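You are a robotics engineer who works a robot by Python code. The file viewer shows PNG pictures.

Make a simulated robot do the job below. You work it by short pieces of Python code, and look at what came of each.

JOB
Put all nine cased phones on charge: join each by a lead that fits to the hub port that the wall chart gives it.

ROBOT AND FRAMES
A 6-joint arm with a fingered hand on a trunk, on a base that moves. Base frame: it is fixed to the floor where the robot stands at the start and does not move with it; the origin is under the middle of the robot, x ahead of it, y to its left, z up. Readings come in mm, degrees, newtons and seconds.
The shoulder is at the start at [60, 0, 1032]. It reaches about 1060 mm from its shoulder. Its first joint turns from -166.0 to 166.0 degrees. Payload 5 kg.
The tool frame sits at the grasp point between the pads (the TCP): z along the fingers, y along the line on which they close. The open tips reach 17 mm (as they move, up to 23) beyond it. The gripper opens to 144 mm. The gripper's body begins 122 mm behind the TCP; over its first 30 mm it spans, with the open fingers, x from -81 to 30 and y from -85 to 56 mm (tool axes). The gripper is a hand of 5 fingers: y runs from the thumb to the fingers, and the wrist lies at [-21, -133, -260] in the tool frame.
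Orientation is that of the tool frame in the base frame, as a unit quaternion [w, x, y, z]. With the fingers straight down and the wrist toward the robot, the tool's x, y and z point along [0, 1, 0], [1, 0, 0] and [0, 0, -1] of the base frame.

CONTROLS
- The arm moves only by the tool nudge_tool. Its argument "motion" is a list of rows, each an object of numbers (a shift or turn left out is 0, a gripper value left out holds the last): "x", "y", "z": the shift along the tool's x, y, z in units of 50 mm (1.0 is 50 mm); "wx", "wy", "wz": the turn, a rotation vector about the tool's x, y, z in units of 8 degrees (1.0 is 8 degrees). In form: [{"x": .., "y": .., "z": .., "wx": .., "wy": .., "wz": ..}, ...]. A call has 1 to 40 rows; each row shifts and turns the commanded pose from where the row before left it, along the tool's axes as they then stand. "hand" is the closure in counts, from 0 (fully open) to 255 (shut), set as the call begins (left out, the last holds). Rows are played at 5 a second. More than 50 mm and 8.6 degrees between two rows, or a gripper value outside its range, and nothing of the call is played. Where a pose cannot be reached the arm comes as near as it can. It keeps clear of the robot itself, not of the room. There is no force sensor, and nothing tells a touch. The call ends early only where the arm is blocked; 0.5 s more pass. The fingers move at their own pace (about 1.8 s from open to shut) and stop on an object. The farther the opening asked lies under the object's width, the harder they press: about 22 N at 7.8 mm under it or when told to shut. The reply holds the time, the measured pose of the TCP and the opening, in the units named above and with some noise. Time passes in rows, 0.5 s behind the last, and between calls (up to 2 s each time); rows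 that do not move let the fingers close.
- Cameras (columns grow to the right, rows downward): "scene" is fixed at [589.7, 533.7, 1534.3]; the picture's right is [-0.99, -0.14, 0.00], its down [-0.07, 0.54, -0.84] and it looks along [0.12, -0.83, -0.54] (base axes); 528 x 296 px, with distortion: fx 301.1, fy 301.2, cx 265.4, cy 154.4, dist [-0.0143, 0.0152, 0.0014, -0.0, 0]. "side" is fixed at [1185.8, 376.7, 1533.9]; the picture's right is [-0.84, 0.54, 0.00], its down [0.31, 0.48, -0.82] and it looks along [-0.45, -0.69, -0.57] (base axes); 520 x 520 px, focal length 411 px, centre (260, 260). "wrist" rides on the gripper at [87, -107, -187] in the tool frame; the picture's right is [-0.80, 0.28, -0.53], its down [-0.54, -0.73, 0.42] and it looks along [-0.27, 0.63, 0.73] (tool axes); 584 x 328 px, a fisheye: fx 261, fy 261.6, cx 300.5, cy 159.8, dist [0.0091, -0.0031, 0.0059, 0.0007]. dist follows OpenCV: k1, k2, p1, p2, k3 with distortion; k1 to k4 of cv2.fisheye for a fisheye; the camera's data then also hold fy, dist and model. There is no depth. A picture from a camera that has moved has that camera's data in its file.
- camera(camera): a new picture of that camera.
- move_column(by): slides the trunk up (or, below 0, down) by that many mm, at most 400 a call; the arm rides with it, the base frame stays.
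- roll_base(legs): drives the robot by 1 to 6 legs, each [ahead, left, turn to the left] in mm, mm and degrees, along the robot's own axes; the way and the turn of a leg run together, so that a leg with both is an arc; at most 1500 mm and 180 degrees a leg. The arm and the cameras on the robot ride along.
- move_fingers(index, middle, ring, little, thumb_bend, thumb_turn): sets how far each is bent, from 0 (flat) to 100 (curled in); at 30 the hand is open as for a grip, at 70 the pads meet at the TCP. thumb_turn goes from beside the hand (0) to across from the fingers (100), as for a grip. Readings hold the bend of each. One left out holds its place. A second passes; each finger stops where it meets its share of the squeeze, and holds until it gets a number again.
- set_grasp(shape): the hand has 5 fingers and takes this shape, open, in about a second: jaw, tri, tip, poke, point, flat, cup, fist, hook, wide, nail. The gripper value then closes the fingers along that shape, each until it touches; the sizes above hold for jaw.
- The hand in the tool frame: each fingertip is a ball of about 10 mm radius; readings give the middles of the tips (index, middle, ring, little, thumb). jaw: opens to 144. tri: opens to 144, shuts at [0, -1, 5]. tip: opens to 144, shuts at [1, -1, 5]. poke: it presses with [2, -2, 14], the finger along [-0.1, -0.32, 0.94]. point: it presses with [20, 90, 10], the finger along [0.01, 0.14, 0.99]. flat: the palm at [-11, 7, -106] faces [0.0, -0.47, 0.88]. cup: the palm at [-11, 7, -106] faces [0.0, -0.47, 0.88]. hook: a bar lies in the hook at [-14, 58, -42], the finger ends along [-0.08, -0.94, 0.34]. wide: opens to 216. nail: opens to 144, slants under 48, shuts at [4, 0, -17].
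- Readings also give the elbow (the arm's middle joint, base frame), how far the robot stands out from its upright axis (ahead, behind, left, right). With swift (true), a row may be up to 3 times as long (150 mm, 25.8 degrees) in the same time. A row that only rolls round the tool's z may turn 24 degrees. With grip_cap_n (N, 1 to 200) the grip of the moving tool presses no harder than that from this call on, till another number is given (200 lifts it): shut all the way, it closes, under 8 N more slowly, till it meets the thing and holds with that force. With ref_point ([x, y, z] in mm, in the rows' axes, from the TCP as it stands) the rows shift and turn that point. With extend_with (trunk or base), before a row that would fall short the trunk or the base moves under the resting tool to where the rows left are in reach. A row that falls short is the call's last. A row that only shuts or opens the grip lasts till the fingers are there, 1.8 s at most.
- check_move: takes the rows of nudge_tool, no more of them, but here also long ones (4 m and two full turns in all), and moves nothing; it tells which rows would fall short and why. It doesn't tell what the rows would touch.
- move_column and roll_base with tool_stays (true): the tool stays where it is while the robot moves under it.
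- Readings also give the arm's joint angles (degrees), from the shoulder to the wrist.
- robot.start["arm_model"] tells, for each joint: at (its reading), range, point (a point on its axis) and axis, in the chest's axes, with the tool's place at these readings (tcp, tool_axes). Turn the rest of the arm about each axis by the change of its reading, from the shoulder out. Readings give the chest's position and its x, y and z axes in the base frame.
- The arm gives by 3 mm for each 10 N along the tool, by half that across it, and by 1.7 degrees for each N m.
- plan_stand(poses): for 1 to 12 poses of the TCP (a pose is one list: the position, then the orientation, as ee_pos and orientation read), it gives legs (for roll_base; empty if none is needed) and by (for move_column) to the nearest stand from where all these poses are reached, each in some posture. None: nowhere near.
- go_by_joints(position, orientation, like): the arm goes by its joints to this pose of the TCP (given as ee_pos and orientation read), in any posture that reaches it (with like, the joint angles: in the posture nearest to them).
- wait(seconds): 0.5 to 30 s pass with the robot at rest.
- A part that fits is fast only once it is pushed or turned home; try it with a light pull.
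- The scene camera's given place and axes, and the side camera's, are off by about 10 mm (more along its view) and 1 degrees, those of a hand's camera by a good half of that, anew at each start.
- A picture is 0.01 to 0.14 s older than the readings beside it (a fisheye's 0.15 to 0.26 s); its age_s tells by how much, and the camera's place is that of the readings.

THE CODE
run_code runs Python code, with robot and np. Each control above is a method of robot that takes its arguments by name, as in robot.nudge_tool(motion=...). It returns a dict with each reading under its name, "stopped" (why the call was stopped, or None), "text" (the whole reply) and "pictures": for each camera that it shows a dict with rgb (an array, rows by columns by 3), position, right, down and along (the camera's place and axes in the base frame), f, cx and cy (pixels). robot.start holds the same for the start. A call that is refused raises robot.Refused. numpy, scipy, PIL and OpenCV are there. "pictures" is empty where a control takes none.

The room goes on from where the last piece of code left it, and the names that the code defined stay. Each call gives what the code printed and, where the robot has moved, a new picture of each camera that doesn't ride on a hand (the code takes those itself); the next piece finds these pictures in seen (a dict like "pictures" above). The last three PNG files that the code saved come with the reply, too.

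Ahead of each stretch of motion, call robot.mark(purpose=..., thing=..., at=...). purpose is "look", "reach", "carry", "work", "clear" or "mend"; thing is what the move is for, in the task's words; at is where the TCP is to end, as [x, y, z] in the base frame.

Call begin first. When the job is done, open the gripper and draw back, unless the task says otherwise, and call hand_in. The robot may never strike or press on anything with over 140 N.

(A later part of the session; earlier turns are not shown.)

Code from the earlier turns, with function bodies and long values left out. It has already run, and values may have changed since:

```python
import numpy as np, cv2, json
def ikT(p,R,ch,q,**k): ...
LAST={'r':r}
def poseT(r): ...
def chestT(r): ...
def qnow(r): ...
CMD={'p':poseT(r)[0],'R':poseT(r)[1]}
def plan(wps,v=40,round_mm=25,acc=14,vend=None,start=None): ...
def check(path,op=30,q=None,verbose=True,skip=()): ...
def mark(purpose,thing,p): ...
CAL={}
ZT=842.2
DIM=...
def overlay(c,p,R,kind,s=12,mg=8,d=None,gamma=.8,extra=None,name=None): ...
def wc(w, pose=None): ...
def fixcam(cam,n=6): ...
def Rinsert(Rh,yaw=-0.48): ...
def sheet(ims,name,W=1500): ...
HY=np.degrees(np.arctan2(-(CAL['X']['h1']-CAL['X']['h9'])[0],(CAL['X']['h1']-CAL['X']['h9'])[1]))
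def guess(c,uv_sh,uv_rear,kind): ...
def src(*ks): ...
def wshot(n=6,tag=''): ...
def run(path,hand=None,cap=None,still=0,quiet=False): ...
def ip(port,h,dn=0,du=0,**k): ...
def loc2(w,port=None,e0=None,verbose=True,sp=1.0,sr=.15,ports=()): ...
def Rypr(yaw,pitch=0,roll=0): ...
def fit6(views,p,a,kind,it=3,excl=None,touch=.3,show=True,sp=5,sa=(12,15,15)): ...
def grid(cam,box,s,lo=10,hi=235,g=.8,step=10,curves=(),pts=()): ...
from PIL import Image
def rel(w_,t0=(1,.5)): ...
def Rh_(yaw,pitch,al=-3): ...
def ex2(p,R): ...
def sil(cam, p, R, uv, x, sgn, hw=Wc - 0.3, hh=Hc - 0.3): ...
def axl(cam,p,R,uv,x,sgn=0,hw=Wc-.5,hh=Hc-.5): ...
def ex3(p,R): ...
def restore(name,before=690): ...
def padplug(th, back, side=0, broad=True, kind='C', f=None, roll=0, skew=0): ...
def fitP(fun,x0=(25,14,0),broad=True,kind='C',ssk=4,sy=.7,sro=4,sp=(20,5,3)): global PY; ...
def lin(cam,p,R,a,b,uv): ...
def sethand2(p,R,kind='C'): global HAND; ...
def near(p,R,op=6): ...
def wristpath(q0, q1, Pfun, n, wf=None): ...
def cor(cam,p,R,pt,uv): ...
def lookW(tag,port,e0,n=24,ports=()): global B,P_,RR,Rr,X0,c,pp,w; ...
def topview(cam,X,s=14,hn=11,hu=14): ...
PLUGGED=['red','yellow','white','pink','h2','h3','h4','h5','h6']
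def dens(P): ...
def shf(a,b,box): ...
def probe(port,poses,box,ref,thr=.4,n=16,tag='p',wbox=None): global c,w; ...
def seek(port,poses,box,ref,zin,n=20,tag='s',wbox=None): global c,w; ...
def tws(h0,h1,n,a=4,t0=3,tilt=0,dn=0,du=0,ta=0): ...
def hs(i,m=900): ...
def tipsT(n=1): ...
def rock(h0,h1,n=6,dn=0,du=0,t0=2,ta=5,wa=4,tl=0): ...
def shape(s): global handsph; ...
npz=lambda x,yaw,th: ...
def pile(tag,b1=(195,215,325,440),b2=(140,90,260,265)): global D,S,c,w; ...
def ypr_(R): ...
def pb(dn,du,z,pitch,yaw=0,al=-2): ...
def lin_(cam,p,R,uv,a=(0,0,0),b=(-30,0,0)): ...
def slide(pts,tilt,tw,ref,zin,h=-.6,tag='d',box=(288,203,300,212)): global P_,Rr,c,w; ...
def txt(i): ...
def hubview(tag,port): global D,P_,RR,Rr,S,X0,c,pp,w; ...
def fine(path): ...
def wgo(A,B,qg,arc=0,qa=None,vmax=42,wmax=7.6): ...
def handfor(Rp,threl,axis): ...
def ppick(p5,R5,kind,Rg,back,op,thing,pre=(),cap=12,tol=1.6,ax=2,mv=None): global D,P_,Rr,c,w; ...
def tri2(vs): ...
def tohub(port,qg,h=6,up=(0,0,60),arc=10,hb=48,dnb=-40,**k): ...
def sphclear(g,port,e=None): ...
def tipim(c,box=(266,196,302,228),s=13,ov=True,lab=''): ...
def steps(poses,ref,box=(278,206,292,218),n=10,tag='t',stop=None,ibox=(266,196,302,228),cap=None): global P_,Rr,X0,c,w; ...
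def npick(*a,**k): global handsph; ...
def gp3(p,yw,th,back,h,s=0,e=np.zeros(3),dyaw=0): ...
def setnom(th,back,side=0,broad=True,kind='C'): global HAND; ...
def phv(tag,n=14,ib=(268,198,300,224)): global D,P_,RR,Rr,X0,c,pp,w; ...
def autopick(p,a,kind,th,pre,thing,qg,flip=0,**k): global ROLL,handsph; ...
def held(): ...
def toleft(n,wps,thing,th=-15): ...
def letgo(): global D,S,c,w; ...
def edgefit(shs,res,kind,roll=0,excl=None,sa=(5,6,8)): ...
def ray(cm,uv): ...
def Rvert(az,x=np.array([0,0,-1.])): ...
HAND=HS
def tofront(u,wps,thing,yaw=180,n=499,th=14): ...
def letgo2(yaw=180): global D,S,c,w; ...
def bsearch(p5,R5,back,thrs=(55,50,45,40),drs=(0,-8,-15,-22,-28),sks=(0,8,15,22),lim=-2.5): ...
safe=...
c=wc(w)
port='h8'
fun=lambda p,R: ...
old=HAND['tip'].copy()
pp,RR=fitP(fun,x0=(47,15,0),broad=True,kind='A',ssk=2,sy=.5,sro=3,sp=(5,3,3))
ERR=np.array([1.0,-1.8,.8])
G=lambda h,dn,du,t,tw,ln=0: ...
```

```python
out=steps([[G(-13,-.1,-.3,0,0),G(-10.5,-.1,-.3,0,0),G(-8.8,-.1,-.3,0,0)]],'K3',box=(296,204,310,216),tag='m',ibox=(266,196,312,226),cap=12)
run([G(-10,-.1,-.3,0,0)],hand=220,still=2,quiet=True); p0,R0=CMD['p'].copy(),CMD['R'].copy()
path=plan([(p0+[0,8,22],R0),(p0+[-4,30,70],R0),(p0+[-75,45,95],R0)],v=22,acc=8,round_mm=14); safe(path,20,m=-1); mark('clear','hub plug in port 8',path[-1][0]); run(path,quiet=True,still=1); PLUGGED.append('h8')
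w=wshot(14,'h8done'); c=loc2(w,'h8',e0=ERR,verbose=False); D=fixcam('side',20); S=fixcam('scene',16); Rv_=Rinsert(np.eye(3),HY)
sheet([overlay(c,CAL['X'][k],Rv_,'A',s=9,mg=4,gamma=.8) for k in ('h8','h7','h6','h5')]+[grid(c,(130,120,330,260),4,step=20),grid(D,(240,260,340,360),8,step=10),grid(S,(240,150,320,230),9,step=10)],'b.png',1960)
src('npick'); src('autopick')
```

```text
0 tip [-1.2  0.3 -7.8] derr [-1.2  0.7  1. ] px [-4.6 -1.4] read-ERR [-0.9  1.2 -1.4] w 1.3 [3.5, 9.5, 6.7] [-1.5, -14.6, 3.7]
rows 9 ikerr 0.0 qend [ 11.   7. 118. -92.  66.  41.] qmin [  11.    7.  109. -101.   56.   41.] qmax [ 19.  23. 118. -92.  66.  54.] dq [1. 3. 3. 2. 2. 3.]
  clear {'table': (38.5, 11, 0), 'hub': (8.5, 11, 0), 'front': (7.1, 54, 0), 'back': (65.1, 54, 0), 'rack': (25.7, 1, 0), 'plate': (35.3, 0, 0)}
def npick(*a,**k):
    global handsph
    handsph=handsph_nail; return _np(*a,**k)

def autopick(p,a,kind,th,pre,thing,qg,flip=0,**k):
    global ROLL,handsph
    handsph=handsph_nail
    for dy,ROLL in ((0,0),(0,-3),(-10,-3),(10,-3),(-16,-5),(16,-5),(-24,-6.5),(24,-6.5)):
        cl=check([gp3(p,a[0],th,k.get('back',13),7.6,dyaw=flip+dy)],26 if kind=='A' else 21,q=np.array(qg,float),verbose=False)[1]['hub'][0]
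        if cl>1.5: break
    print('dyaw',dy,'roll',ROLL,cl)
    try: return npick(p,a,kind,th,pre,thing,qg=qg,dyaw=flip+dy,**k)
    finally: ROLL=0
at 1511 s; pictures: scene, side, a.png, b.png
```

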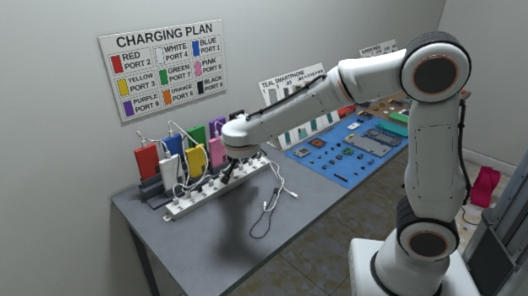

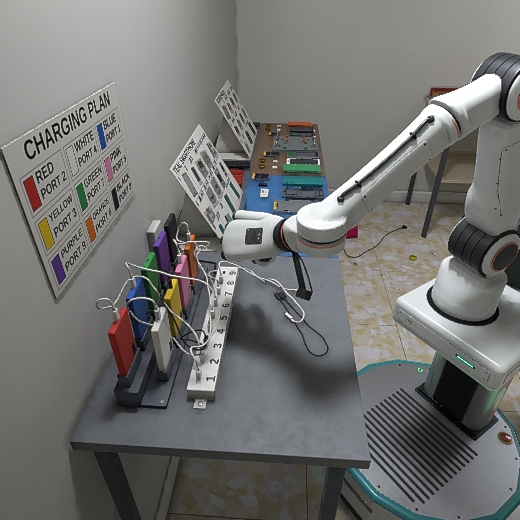

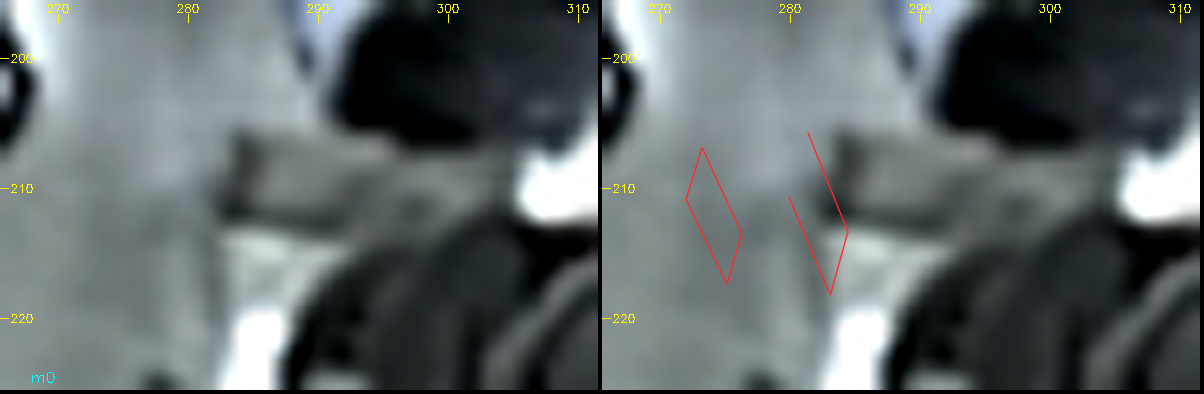

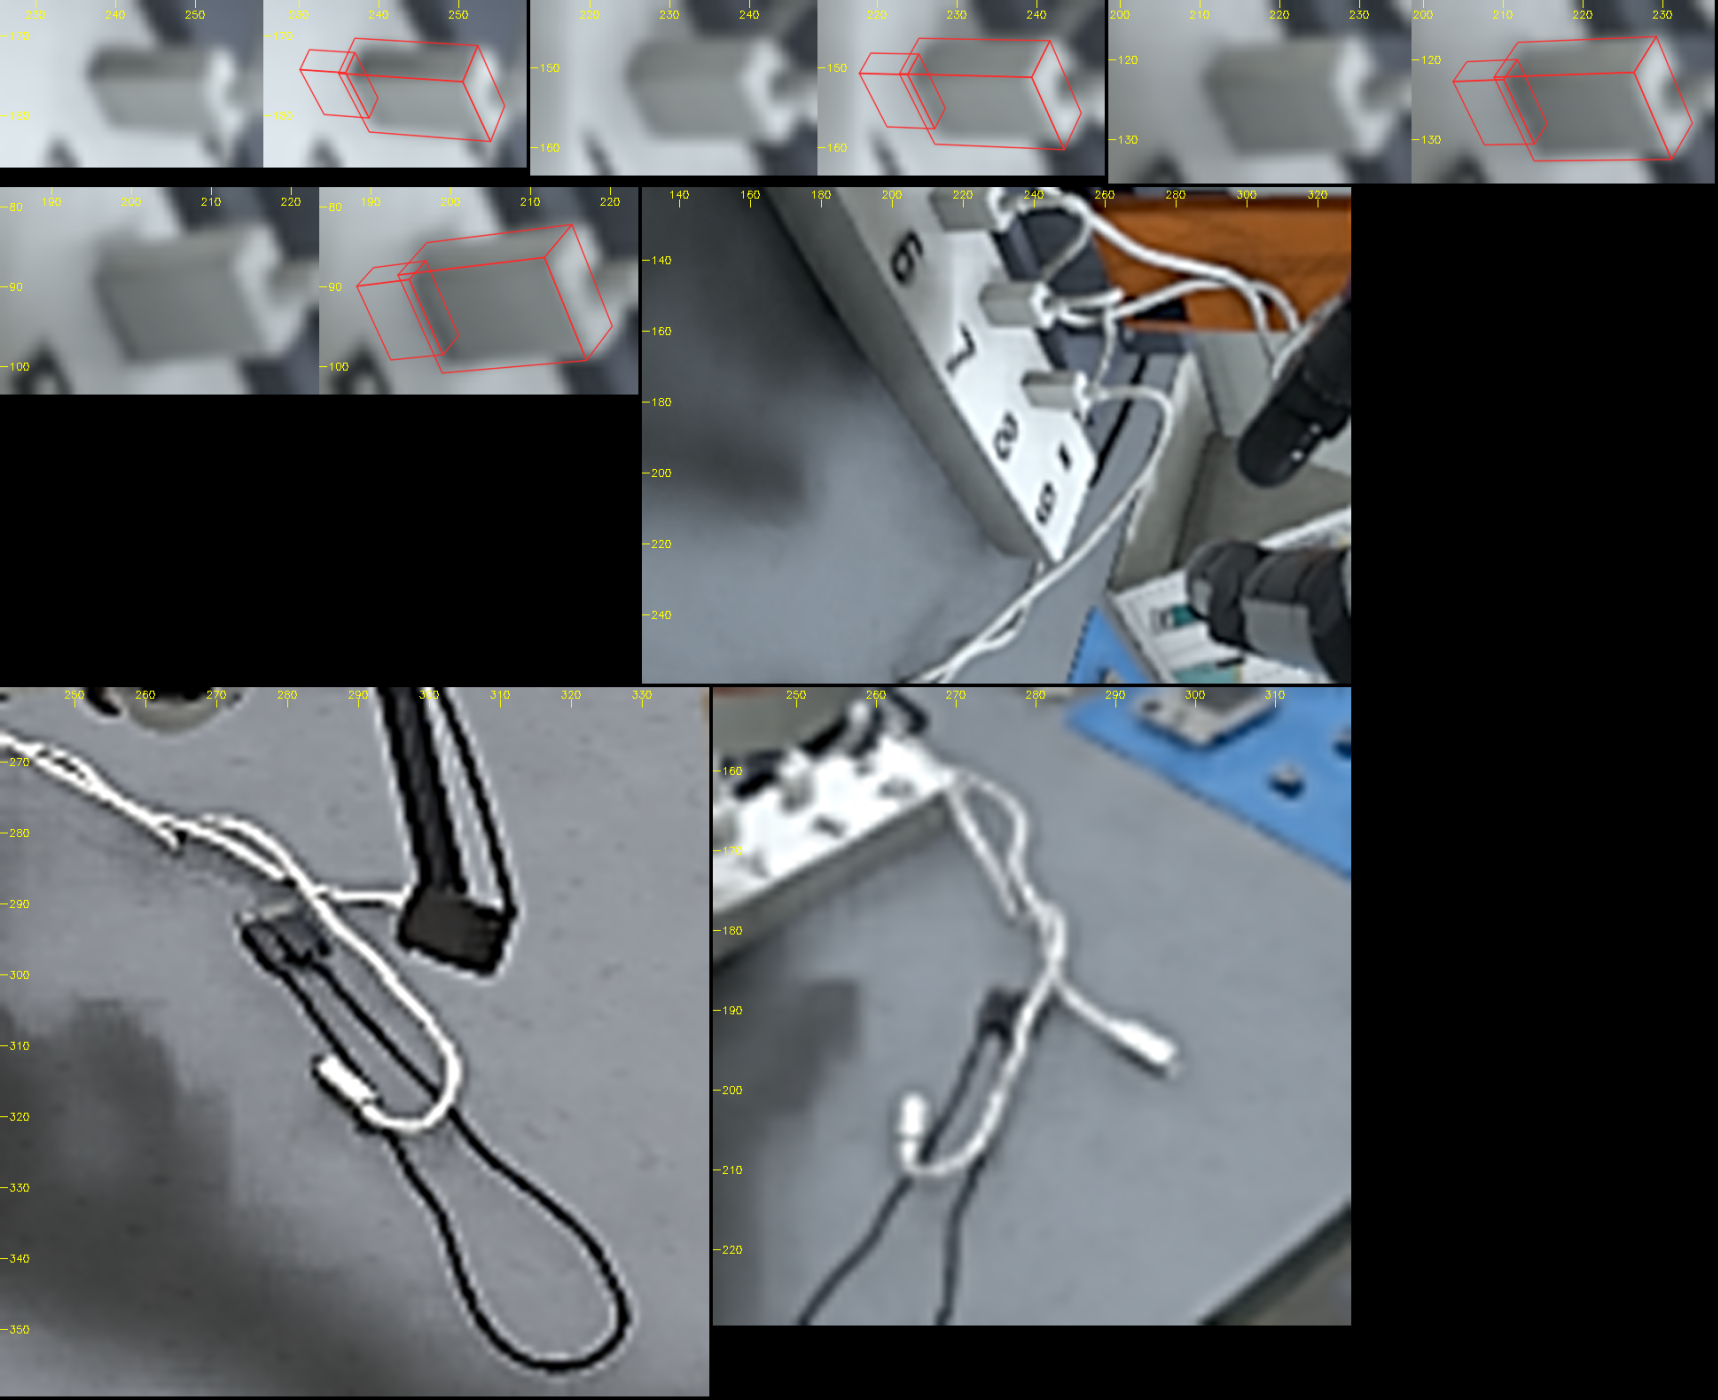

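```python
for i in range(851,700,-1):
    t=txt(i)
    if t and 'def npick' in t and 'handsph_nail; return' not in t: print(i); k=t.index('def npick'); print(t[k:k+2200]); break
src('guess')
p,yw=guess(S,(297,196),(290.5,192.5),'C'); print(p,yw); p,a=fit6([S],p,[yw,0,0],'C',touch=.1,show=False,sa=(12,2,2)); sheet([overlay(x,p,Rypr(*a),'C',s=16,mg=8) for x in (S,D)],'b.png',1960)
```

```text
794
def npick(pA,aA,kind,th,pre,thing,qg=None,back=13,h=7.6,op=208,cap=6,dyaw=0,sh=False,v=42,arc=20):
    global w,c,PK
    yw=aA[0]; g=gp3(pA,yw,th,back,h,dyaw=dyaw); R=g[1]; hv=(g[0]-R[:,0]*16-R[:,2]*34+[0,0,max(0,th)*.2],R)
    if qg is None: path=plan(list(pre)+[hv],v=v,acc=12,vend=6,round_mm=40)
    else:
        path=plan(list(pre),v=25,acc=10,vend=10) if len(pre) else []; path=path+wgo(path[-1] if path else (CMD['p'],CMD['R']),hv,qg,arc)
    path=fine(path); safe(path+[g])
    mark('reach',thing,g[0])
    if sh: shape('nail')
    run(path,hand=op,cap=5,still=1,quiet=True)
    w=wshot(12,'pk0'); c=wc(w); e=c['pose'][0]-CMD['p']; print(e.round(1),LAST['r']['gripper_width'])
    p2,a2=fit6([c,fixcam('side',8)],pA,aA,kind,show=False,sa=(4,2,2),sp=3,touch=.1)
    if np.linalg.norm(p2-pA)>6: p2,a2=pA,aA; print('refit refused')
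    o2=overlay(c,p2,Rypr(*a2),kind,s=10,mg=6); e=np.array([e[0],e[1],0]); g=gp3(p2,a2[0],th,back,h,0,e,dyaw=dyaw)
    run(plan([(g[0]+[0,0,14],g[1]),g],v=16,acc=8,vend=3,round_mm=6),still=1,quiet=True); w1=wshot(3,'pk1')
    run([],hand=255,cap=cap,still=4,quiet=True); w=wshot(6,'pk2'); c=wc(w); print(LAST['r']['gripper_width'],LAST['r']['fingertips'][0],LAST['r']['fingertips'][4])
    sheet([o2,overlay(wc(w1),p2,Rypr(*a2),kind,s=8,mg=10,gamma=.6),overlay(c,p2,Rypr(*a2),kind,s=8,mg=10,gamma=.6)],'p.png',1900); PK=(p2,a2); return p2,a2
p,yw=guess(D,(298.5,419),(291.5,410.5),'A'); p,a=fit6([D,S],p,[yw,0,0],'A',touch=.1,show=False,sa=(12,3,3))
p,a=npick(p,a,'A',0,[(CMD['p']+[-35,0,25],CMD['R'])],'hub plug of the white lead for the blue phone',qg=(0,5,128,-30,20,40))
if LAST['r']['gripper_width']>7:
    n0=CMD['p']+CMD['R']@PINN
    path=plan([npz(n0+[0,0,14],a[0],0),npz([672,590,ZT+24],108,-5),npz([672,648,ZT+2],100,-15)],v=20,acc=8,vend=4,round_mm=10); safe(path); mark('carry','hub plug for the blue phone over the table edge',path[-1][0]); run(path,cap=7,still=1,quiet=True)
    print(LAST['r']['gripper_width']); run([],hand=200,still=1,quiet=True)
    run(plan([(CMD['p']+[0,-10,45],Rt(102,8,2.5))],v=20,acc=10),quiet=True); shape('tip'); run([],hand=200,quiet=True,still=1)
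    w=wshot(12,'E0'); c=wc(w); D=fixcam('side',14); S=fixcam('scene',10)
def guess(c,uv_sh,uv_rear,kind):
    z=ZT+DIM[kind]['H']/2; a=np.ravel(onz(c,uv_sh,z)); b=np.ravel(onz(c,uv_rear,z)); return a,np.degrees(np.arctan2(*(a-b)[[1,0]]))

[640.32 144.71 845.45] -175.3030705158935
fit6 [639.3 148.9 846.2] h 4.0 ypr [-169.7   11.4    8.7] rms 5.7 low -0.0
at 1511 s; pictures: b.png
```

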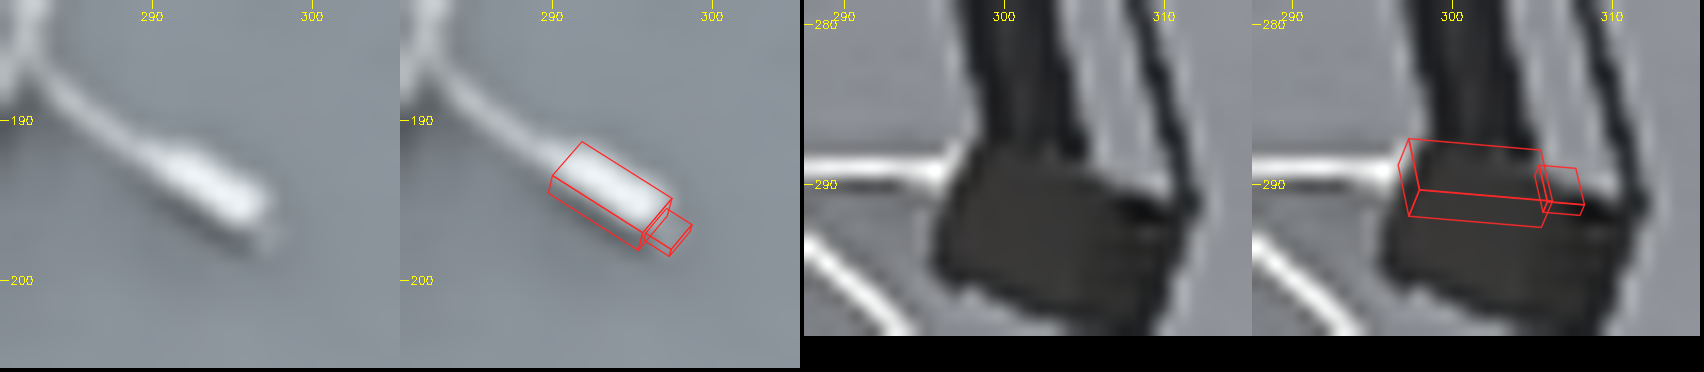

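```python
p=np.array([639.8,146.5,ZT+DIM['C']['H']/2]); a=np.array([185.,0,0]); ch=chestT(LAST['r'])
g=gp3(p,a[0],10,12,7.6)
for q0 in ([0,5,128,-30,20,40],[0,-20,140,0,20,100],[20,0,130,-60,40,0],[-10,-10,135,30,20,-100],LAST['r']['joints'] if 'joints' in LAST['r'] else [11,7,118,-92,66,41]):
    q_,e_,_=ikT(g[0],g[1],ch,np.array(q0,float)[:6]); print(q_.round(0),np.round(e_,1))
for X,yw,th in (([740,130,1120],185,14),([640,150,1100],182,14),([545,150,930],180,14),([508,150,ZT+7],180,14)):
    q_,e_,_=ikT(*npz(X,yw,th),ch,q_); print(X,q_.round(0),np.round(e_,1))
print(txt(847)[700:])
```

```text
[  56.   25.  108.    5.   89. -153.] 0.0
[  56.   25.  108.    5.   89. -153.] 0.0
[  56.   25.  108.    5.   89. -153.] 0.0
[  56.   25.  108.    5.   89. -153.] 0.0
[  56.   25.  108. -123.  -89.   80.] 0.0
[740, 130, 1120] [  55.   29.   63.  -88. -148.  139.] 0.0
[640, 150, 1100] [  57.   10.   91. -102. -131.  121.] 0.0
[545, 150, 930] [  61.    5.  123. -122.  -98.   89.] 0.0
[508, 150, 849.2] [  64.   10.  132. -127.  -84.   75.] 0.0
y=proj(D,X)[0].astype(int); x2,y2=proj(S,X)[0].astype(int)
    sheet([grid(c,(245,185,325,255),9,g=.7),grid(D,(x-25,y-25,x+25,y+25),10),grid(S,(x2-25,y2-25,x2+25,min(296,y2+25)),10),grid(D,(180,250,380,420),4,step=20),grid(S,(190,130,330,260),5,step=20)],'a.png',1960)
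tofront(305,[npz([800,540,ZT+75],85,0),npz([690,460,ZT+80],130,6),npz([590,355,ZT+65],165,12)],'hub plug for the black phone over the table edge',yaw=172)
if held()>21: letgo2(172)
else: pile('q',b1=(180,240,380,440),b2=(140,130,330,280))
at 1511 s; pictures: none, as the robot has not moved
```

```python
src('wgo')
W=[npz([700,135,1000],185,14),npz([760,130,1150],185,14),npz([650,150,1130],182,14),npz([555,150,960],180,14),npz([540,150,ZT+32],180,14),npz([508,150,ZT+7],180,14)]
for q0 in ([56,25,108,5,89,-153],[56,25,108,-123,-89,80]):
    e_,wo,qs=check(fine(plan([g]+W,start=g,v=26,acc=8,round_mm=30)),12,q=np.array(q0,float))
    print(np.array(qs)[::8].round(0).tolist())
```

```text
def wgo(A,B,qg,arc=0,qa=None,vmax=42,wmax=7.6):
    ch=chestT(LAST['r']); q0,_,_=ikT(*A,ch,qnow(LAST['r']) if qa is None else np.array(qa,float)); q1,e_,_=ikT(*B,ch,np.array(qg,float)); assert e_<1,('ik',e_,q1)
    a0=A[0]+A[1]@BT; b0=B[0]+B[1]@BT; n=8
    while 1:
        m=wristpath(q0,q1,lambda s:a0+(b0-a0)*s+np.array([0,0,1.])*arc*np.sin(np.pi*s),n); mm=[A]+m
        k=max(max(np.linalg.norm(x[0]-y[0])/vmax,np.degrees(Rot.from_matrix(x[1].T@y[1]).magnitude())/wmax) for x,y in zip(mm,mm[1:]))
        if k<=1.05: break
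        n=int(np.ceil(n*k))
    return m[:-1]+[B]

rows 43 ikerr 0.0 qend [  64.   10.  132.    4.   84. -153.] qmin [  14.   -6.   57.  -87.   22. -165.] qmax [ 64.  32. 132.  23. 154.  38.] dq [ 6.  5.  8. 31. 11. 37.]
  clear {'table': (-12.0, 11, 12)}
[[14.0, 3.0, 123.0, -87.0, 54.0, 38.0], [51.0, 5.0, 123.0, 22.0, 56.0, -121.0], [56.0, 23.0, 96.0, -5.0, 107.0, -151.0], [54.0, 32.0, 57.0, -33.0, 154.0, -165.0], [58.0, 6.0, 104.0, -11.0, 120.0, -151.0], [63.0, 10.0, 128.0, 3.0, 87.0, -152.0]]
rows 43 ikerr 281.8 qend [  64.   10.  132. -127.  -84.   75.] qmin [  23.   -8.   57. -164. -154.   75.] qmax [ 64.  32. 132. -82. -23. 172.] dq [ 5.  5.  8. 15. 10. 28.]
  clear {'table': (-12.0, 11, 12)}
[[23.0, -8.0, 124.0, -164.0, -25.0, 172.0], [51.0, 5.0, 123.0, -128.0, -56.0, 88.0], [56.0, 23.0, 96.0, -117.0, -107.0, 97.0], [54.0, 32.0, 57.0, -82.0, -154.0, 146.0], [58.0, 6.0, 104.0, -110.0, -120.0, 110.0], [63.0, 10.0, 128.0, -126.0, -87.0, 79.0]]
at 1511 s; pictures: none, as the robot has not moved
```

```python
p,a=npick(p,a,'C',8,[(CMD['p']+[-30,5,10],CMD['R'])],'phone plug of the white lead for the green phone',qg=(56,25,108,5,89,-153),op=217,back=12,sh=True,arc=30,dyaw=-4)
print(held(),qnow(LAST['r']).round(0))
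```

```text
rows 32 ikerr 0.0 qend [  58.   23.  111.    9.   85. -151.] qmin [   9.    3.   99.  -92.   66. -151.] qmax [ 58.  23. 122.   9.  91.  41.] dq [ 3.  2.  5.  5.  5. 10.]
  clear {'table': (-4.8, 0, 31)}
[-0.8 -2.7  1.4] 21.9
fit6 [638.9 148.4 845.7] h 3.5 ypr [188.9   7.9  -0.4] rms 9.7 low 0.2
8.7 [5.8, 14.1, -16.4] [2.7, -15.8, -18.6]
29.9 [  56.   24.  110.    6.   87. -153.]
at 1521 s; pictures: scene, side, p.png
```

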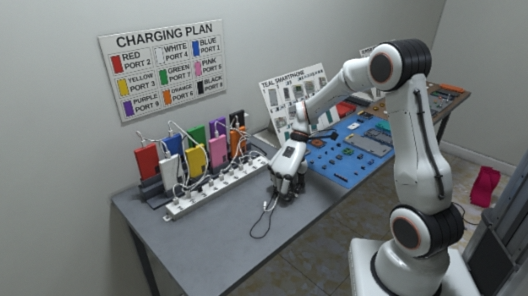

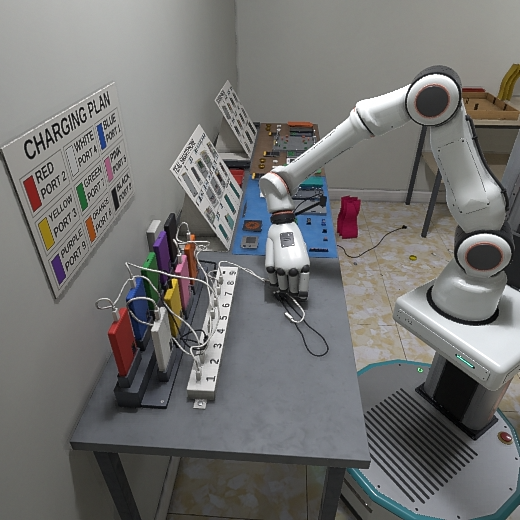

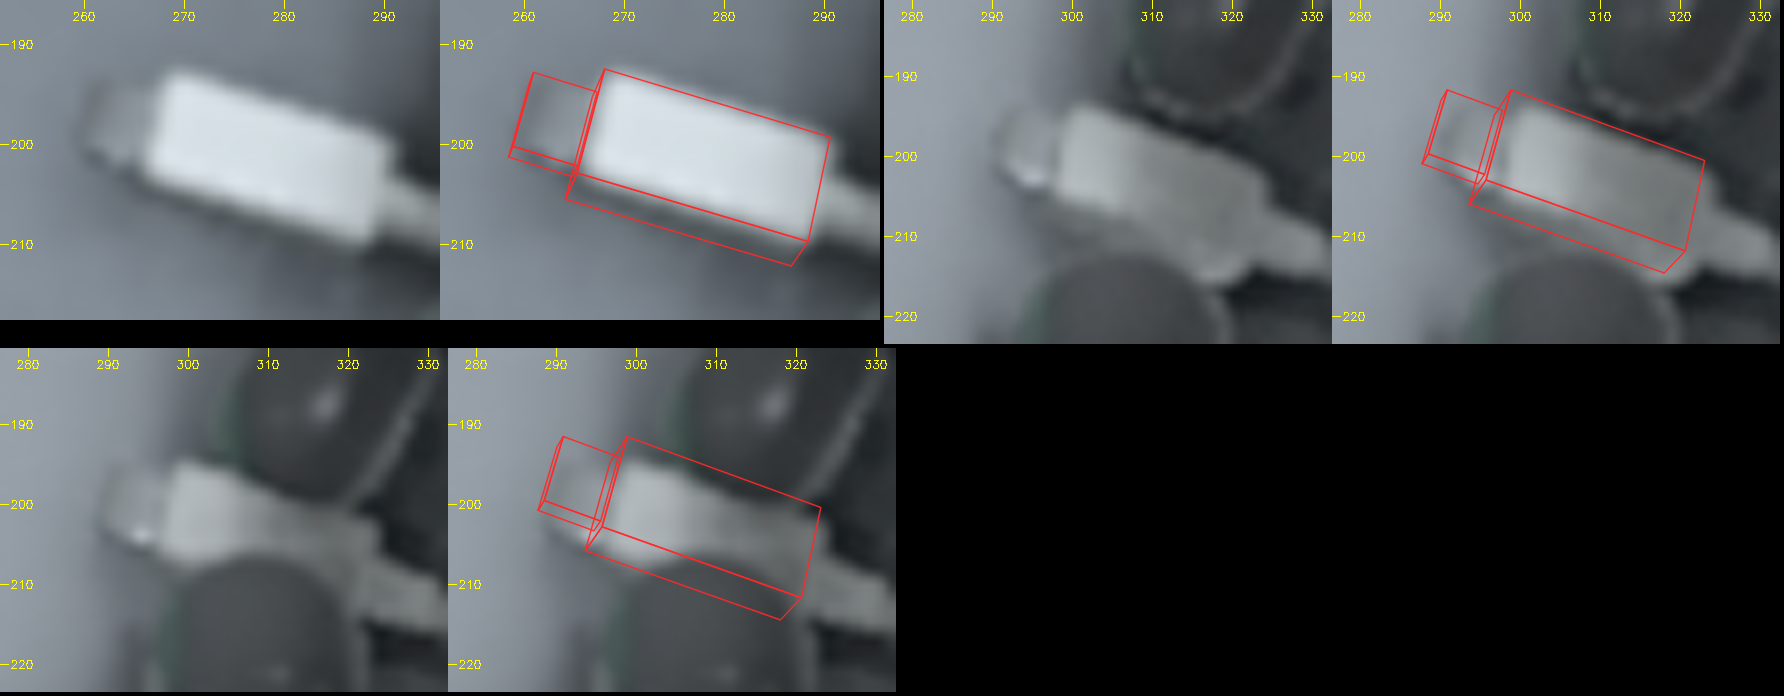

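```python
path=fine(plan([(CMD['p']+[2,0,18],CMD['R']),npz([690,130,980],180,12),npz([735,135,1120],176,22),npz([745,145,1195],172,32)],v=26,acc=8,vend=5,round_mm=25)); safe(path,12,m=-5)
mark('carry','phone plug for the green phone, its lead up from behind the hub',path[-1][0]); run(path,cap=7,still=1,quiet=True); print(held(),(poseT(LAST['r'])[0]-CMD['p']).round(1))
w=wshot(6,'L1'); c=wc(w); D=fixcam('side',8); S=fixcam('scene',8)
sheet([grid(D,(170,160,350,360),5,step=20),grid(S,(190,70,330,240),6,step=20),grid(c,(200,130,400,328),4,step=20)],'a.png',1960)
```

```text
rows 17 ikerr 750.2 qend [  26.   22.   35. -164.  164. -172.] qmin [  26.   21.   35. -164.   88. -172.] qmax [  57.   34.  109.    6.  164. -147.] dq [18.  6. 10. 43. 12. 17.]
  clear {'table': (2.8, 0, 0)}
Traceback (most recent call last):
  File "code863", line 1, in <module>
    path=fine(plan([(CMD['p']+[2,0,18],CMD['R']),npz([690,130,980],180,12),npz([735,135,1120],176,22),npz([745,145,1195],172,32)],v=26,acc=8,vend=5,round_mm=25)); safe(path,12,m=-5)
                                                                                                                                                                   ~~~~^^^^^^^^^^^^^^
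  File "code812", line 11, in safe
    assert e_<1 and dq<36 and all(x[0]>m for k,x in wo.items() if k not in skip),(e_,dq); return qs
           ^^^^^^^^^^^^^^^^^^^^^^^^^^^^^^^^^^^^^^^^^^^^^^^^^^^^^^^^^^^^^^^^^^^^^
AssertionError: (np.float64(750.2136360592096), np.float64(42.757131113213546))
at 1521 s; pictures: none, as the robot has not moved
```

```python
path=fine(plan([(CMD['p']+[2,0,18],CMD['R']),npz([690,130,980],181,-3),npz([735,135,1120],178,-20),npz([745,145,1195],176,-35)],v=26,acc=8,vend=5,round_mm=25)); safe(path,12,m=-5)
mark('carry','phone plug for the green phone, its lead up from behind the hub',path[-1][0]); run(path,cap=7,still=1,quiet=True); print(held(),(poseT(LAST['r'])[0]-CMD['p']).round(1))
w=wshot(6,'L1'); c=wc(w); D=fixcam('side',8); S=fixcam('scene',8)
sheet([grid(D,(170,160,350,360),5,step=20),grid(S,(190,70,330,240),6,step=20),grid(c,(200,130,400,328),4,step=20)],'a.png',1960)
```

```text
rows 18 ikerr 0.0 qend [  61.   -7.  100.   22.   90. -157.] qmin [  56.   -7.   98.    5.   88. -157.] qmax [  61.   23.  110.   22.   97. -153.] dq [1. 3. 1. 3. 2. 1.]
  clear {'table': (2.6, 0, 0)}
26.1 [-0.4 -0.5  0.3]
at 1526 s; pictures: scene, side, a.png
```

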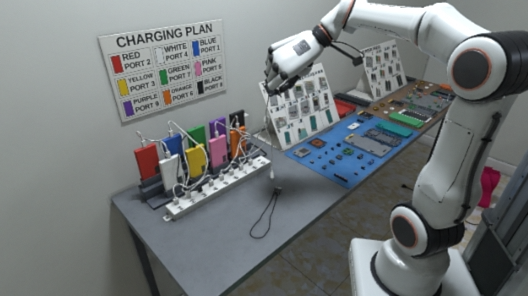

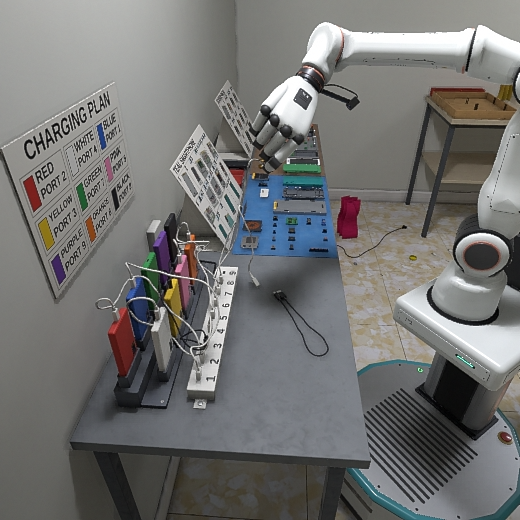

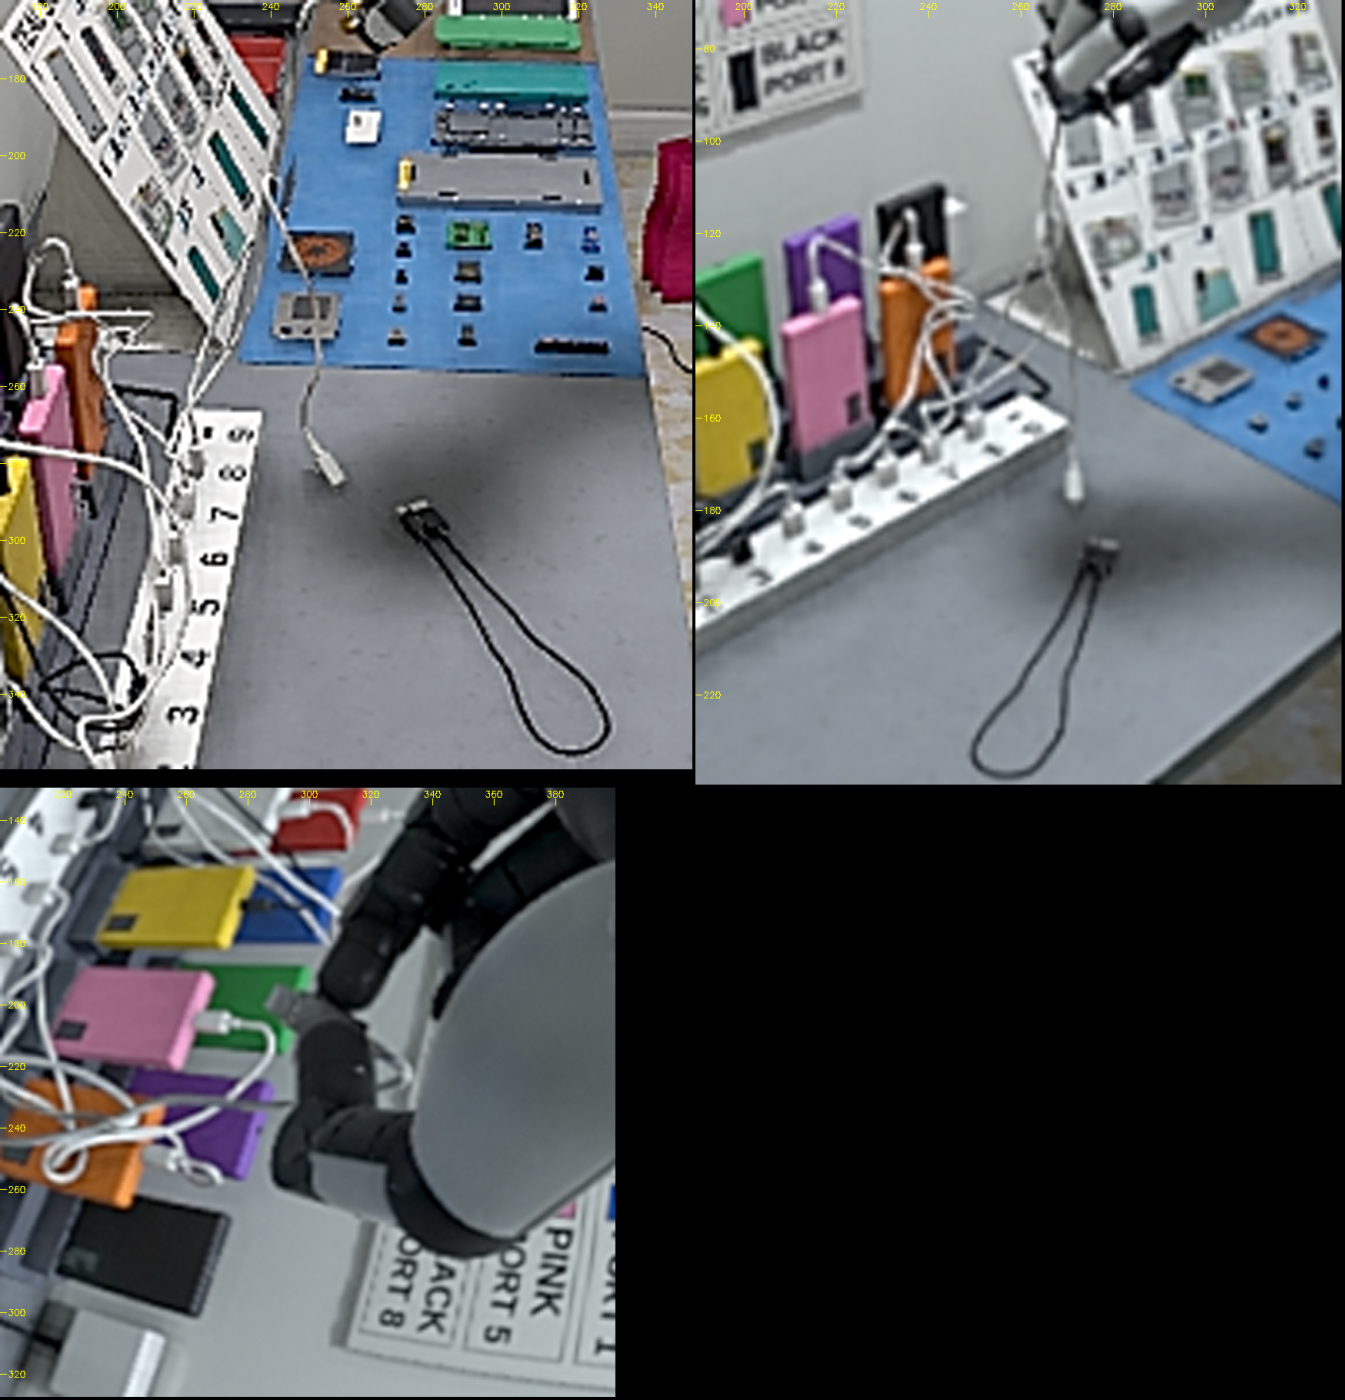

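```python
path=fine(plan([npz([680,140,1150],178,-25),npz([585,135,1010],180,-3),npz([545,140,ZT+45],180,12),npz([505,145,ZT+7],180,14)],v=26,acc=8,vend=4,round_mm=25)); safe(path,12,m=-3)
mark('carry','phone plug for the green phone over the table edge',path[-1][0]); run(path,cap=7,still=1,quiet=True); print('sep',held(),(poseT(LAST['r'])[0]-CMD['p']).round(1))
w=wshot(6,'L2'); c=wc(w); D=fixcam('side',8); S=fixcam('scene',8)
sheet([grid(D,(190,230,390,340),5,step=20),grid(S,(220,130,360,240),6,step=20),grid(c,(260,170,350,240),8,step=20,g=.7)],'a.png',1960)
```

```text
rows 20 ikerr 0.0 qend [  64.   10.  132.    4.   84. -154.] qmin [  62.   -9.  100.    2.   84. -160.] qmax [  65.   10.  132.   21.  102. -154.] dq [1. 3. 2. 3. 3. 1.]
  clear {'table': (11.5, 21, 19)}
sep 26.0 [ 0.5 -4.2  1.3]
at 1532 s; pictures: scene, side, a.png
```

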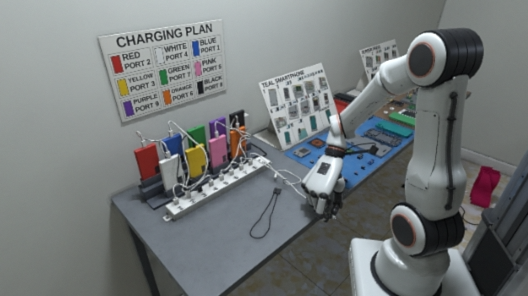

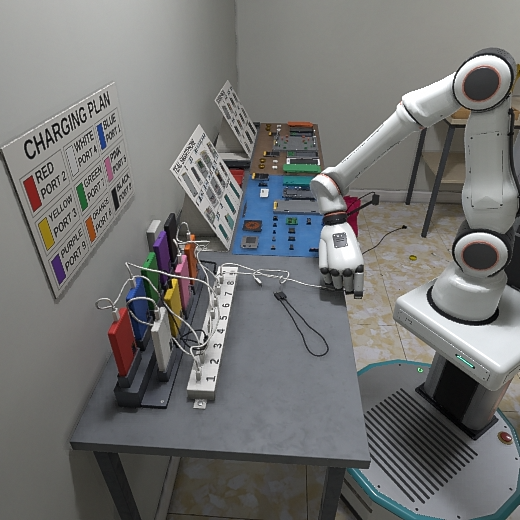

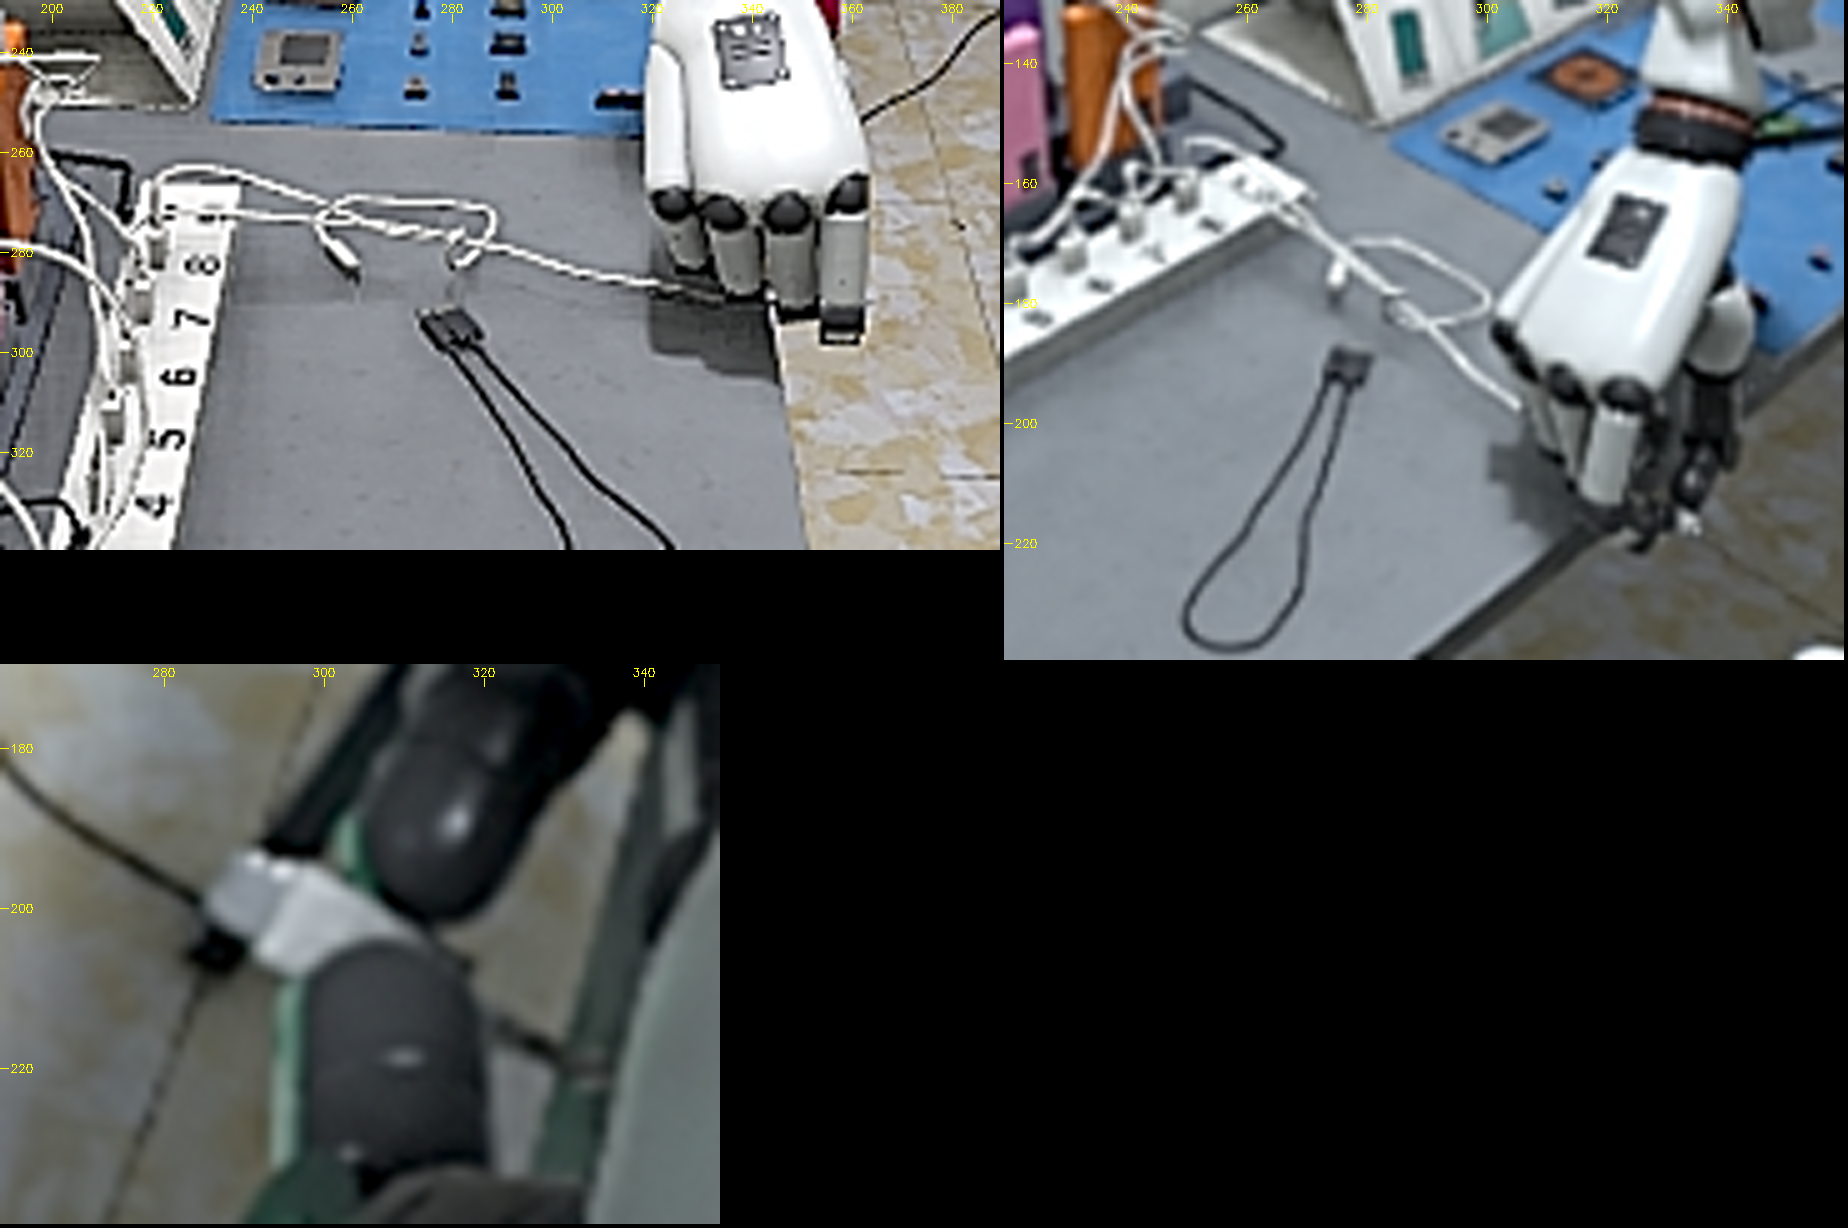

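```python
run(plan([npz([495,145,ZT+1],180,14)],v=8,acc=5,vend=2),still=1,quiet=True); print('sep',held())
letgo2(180)
```

```text
sep 26.0
at 1540 s; pictures: scene, side, a.png
```

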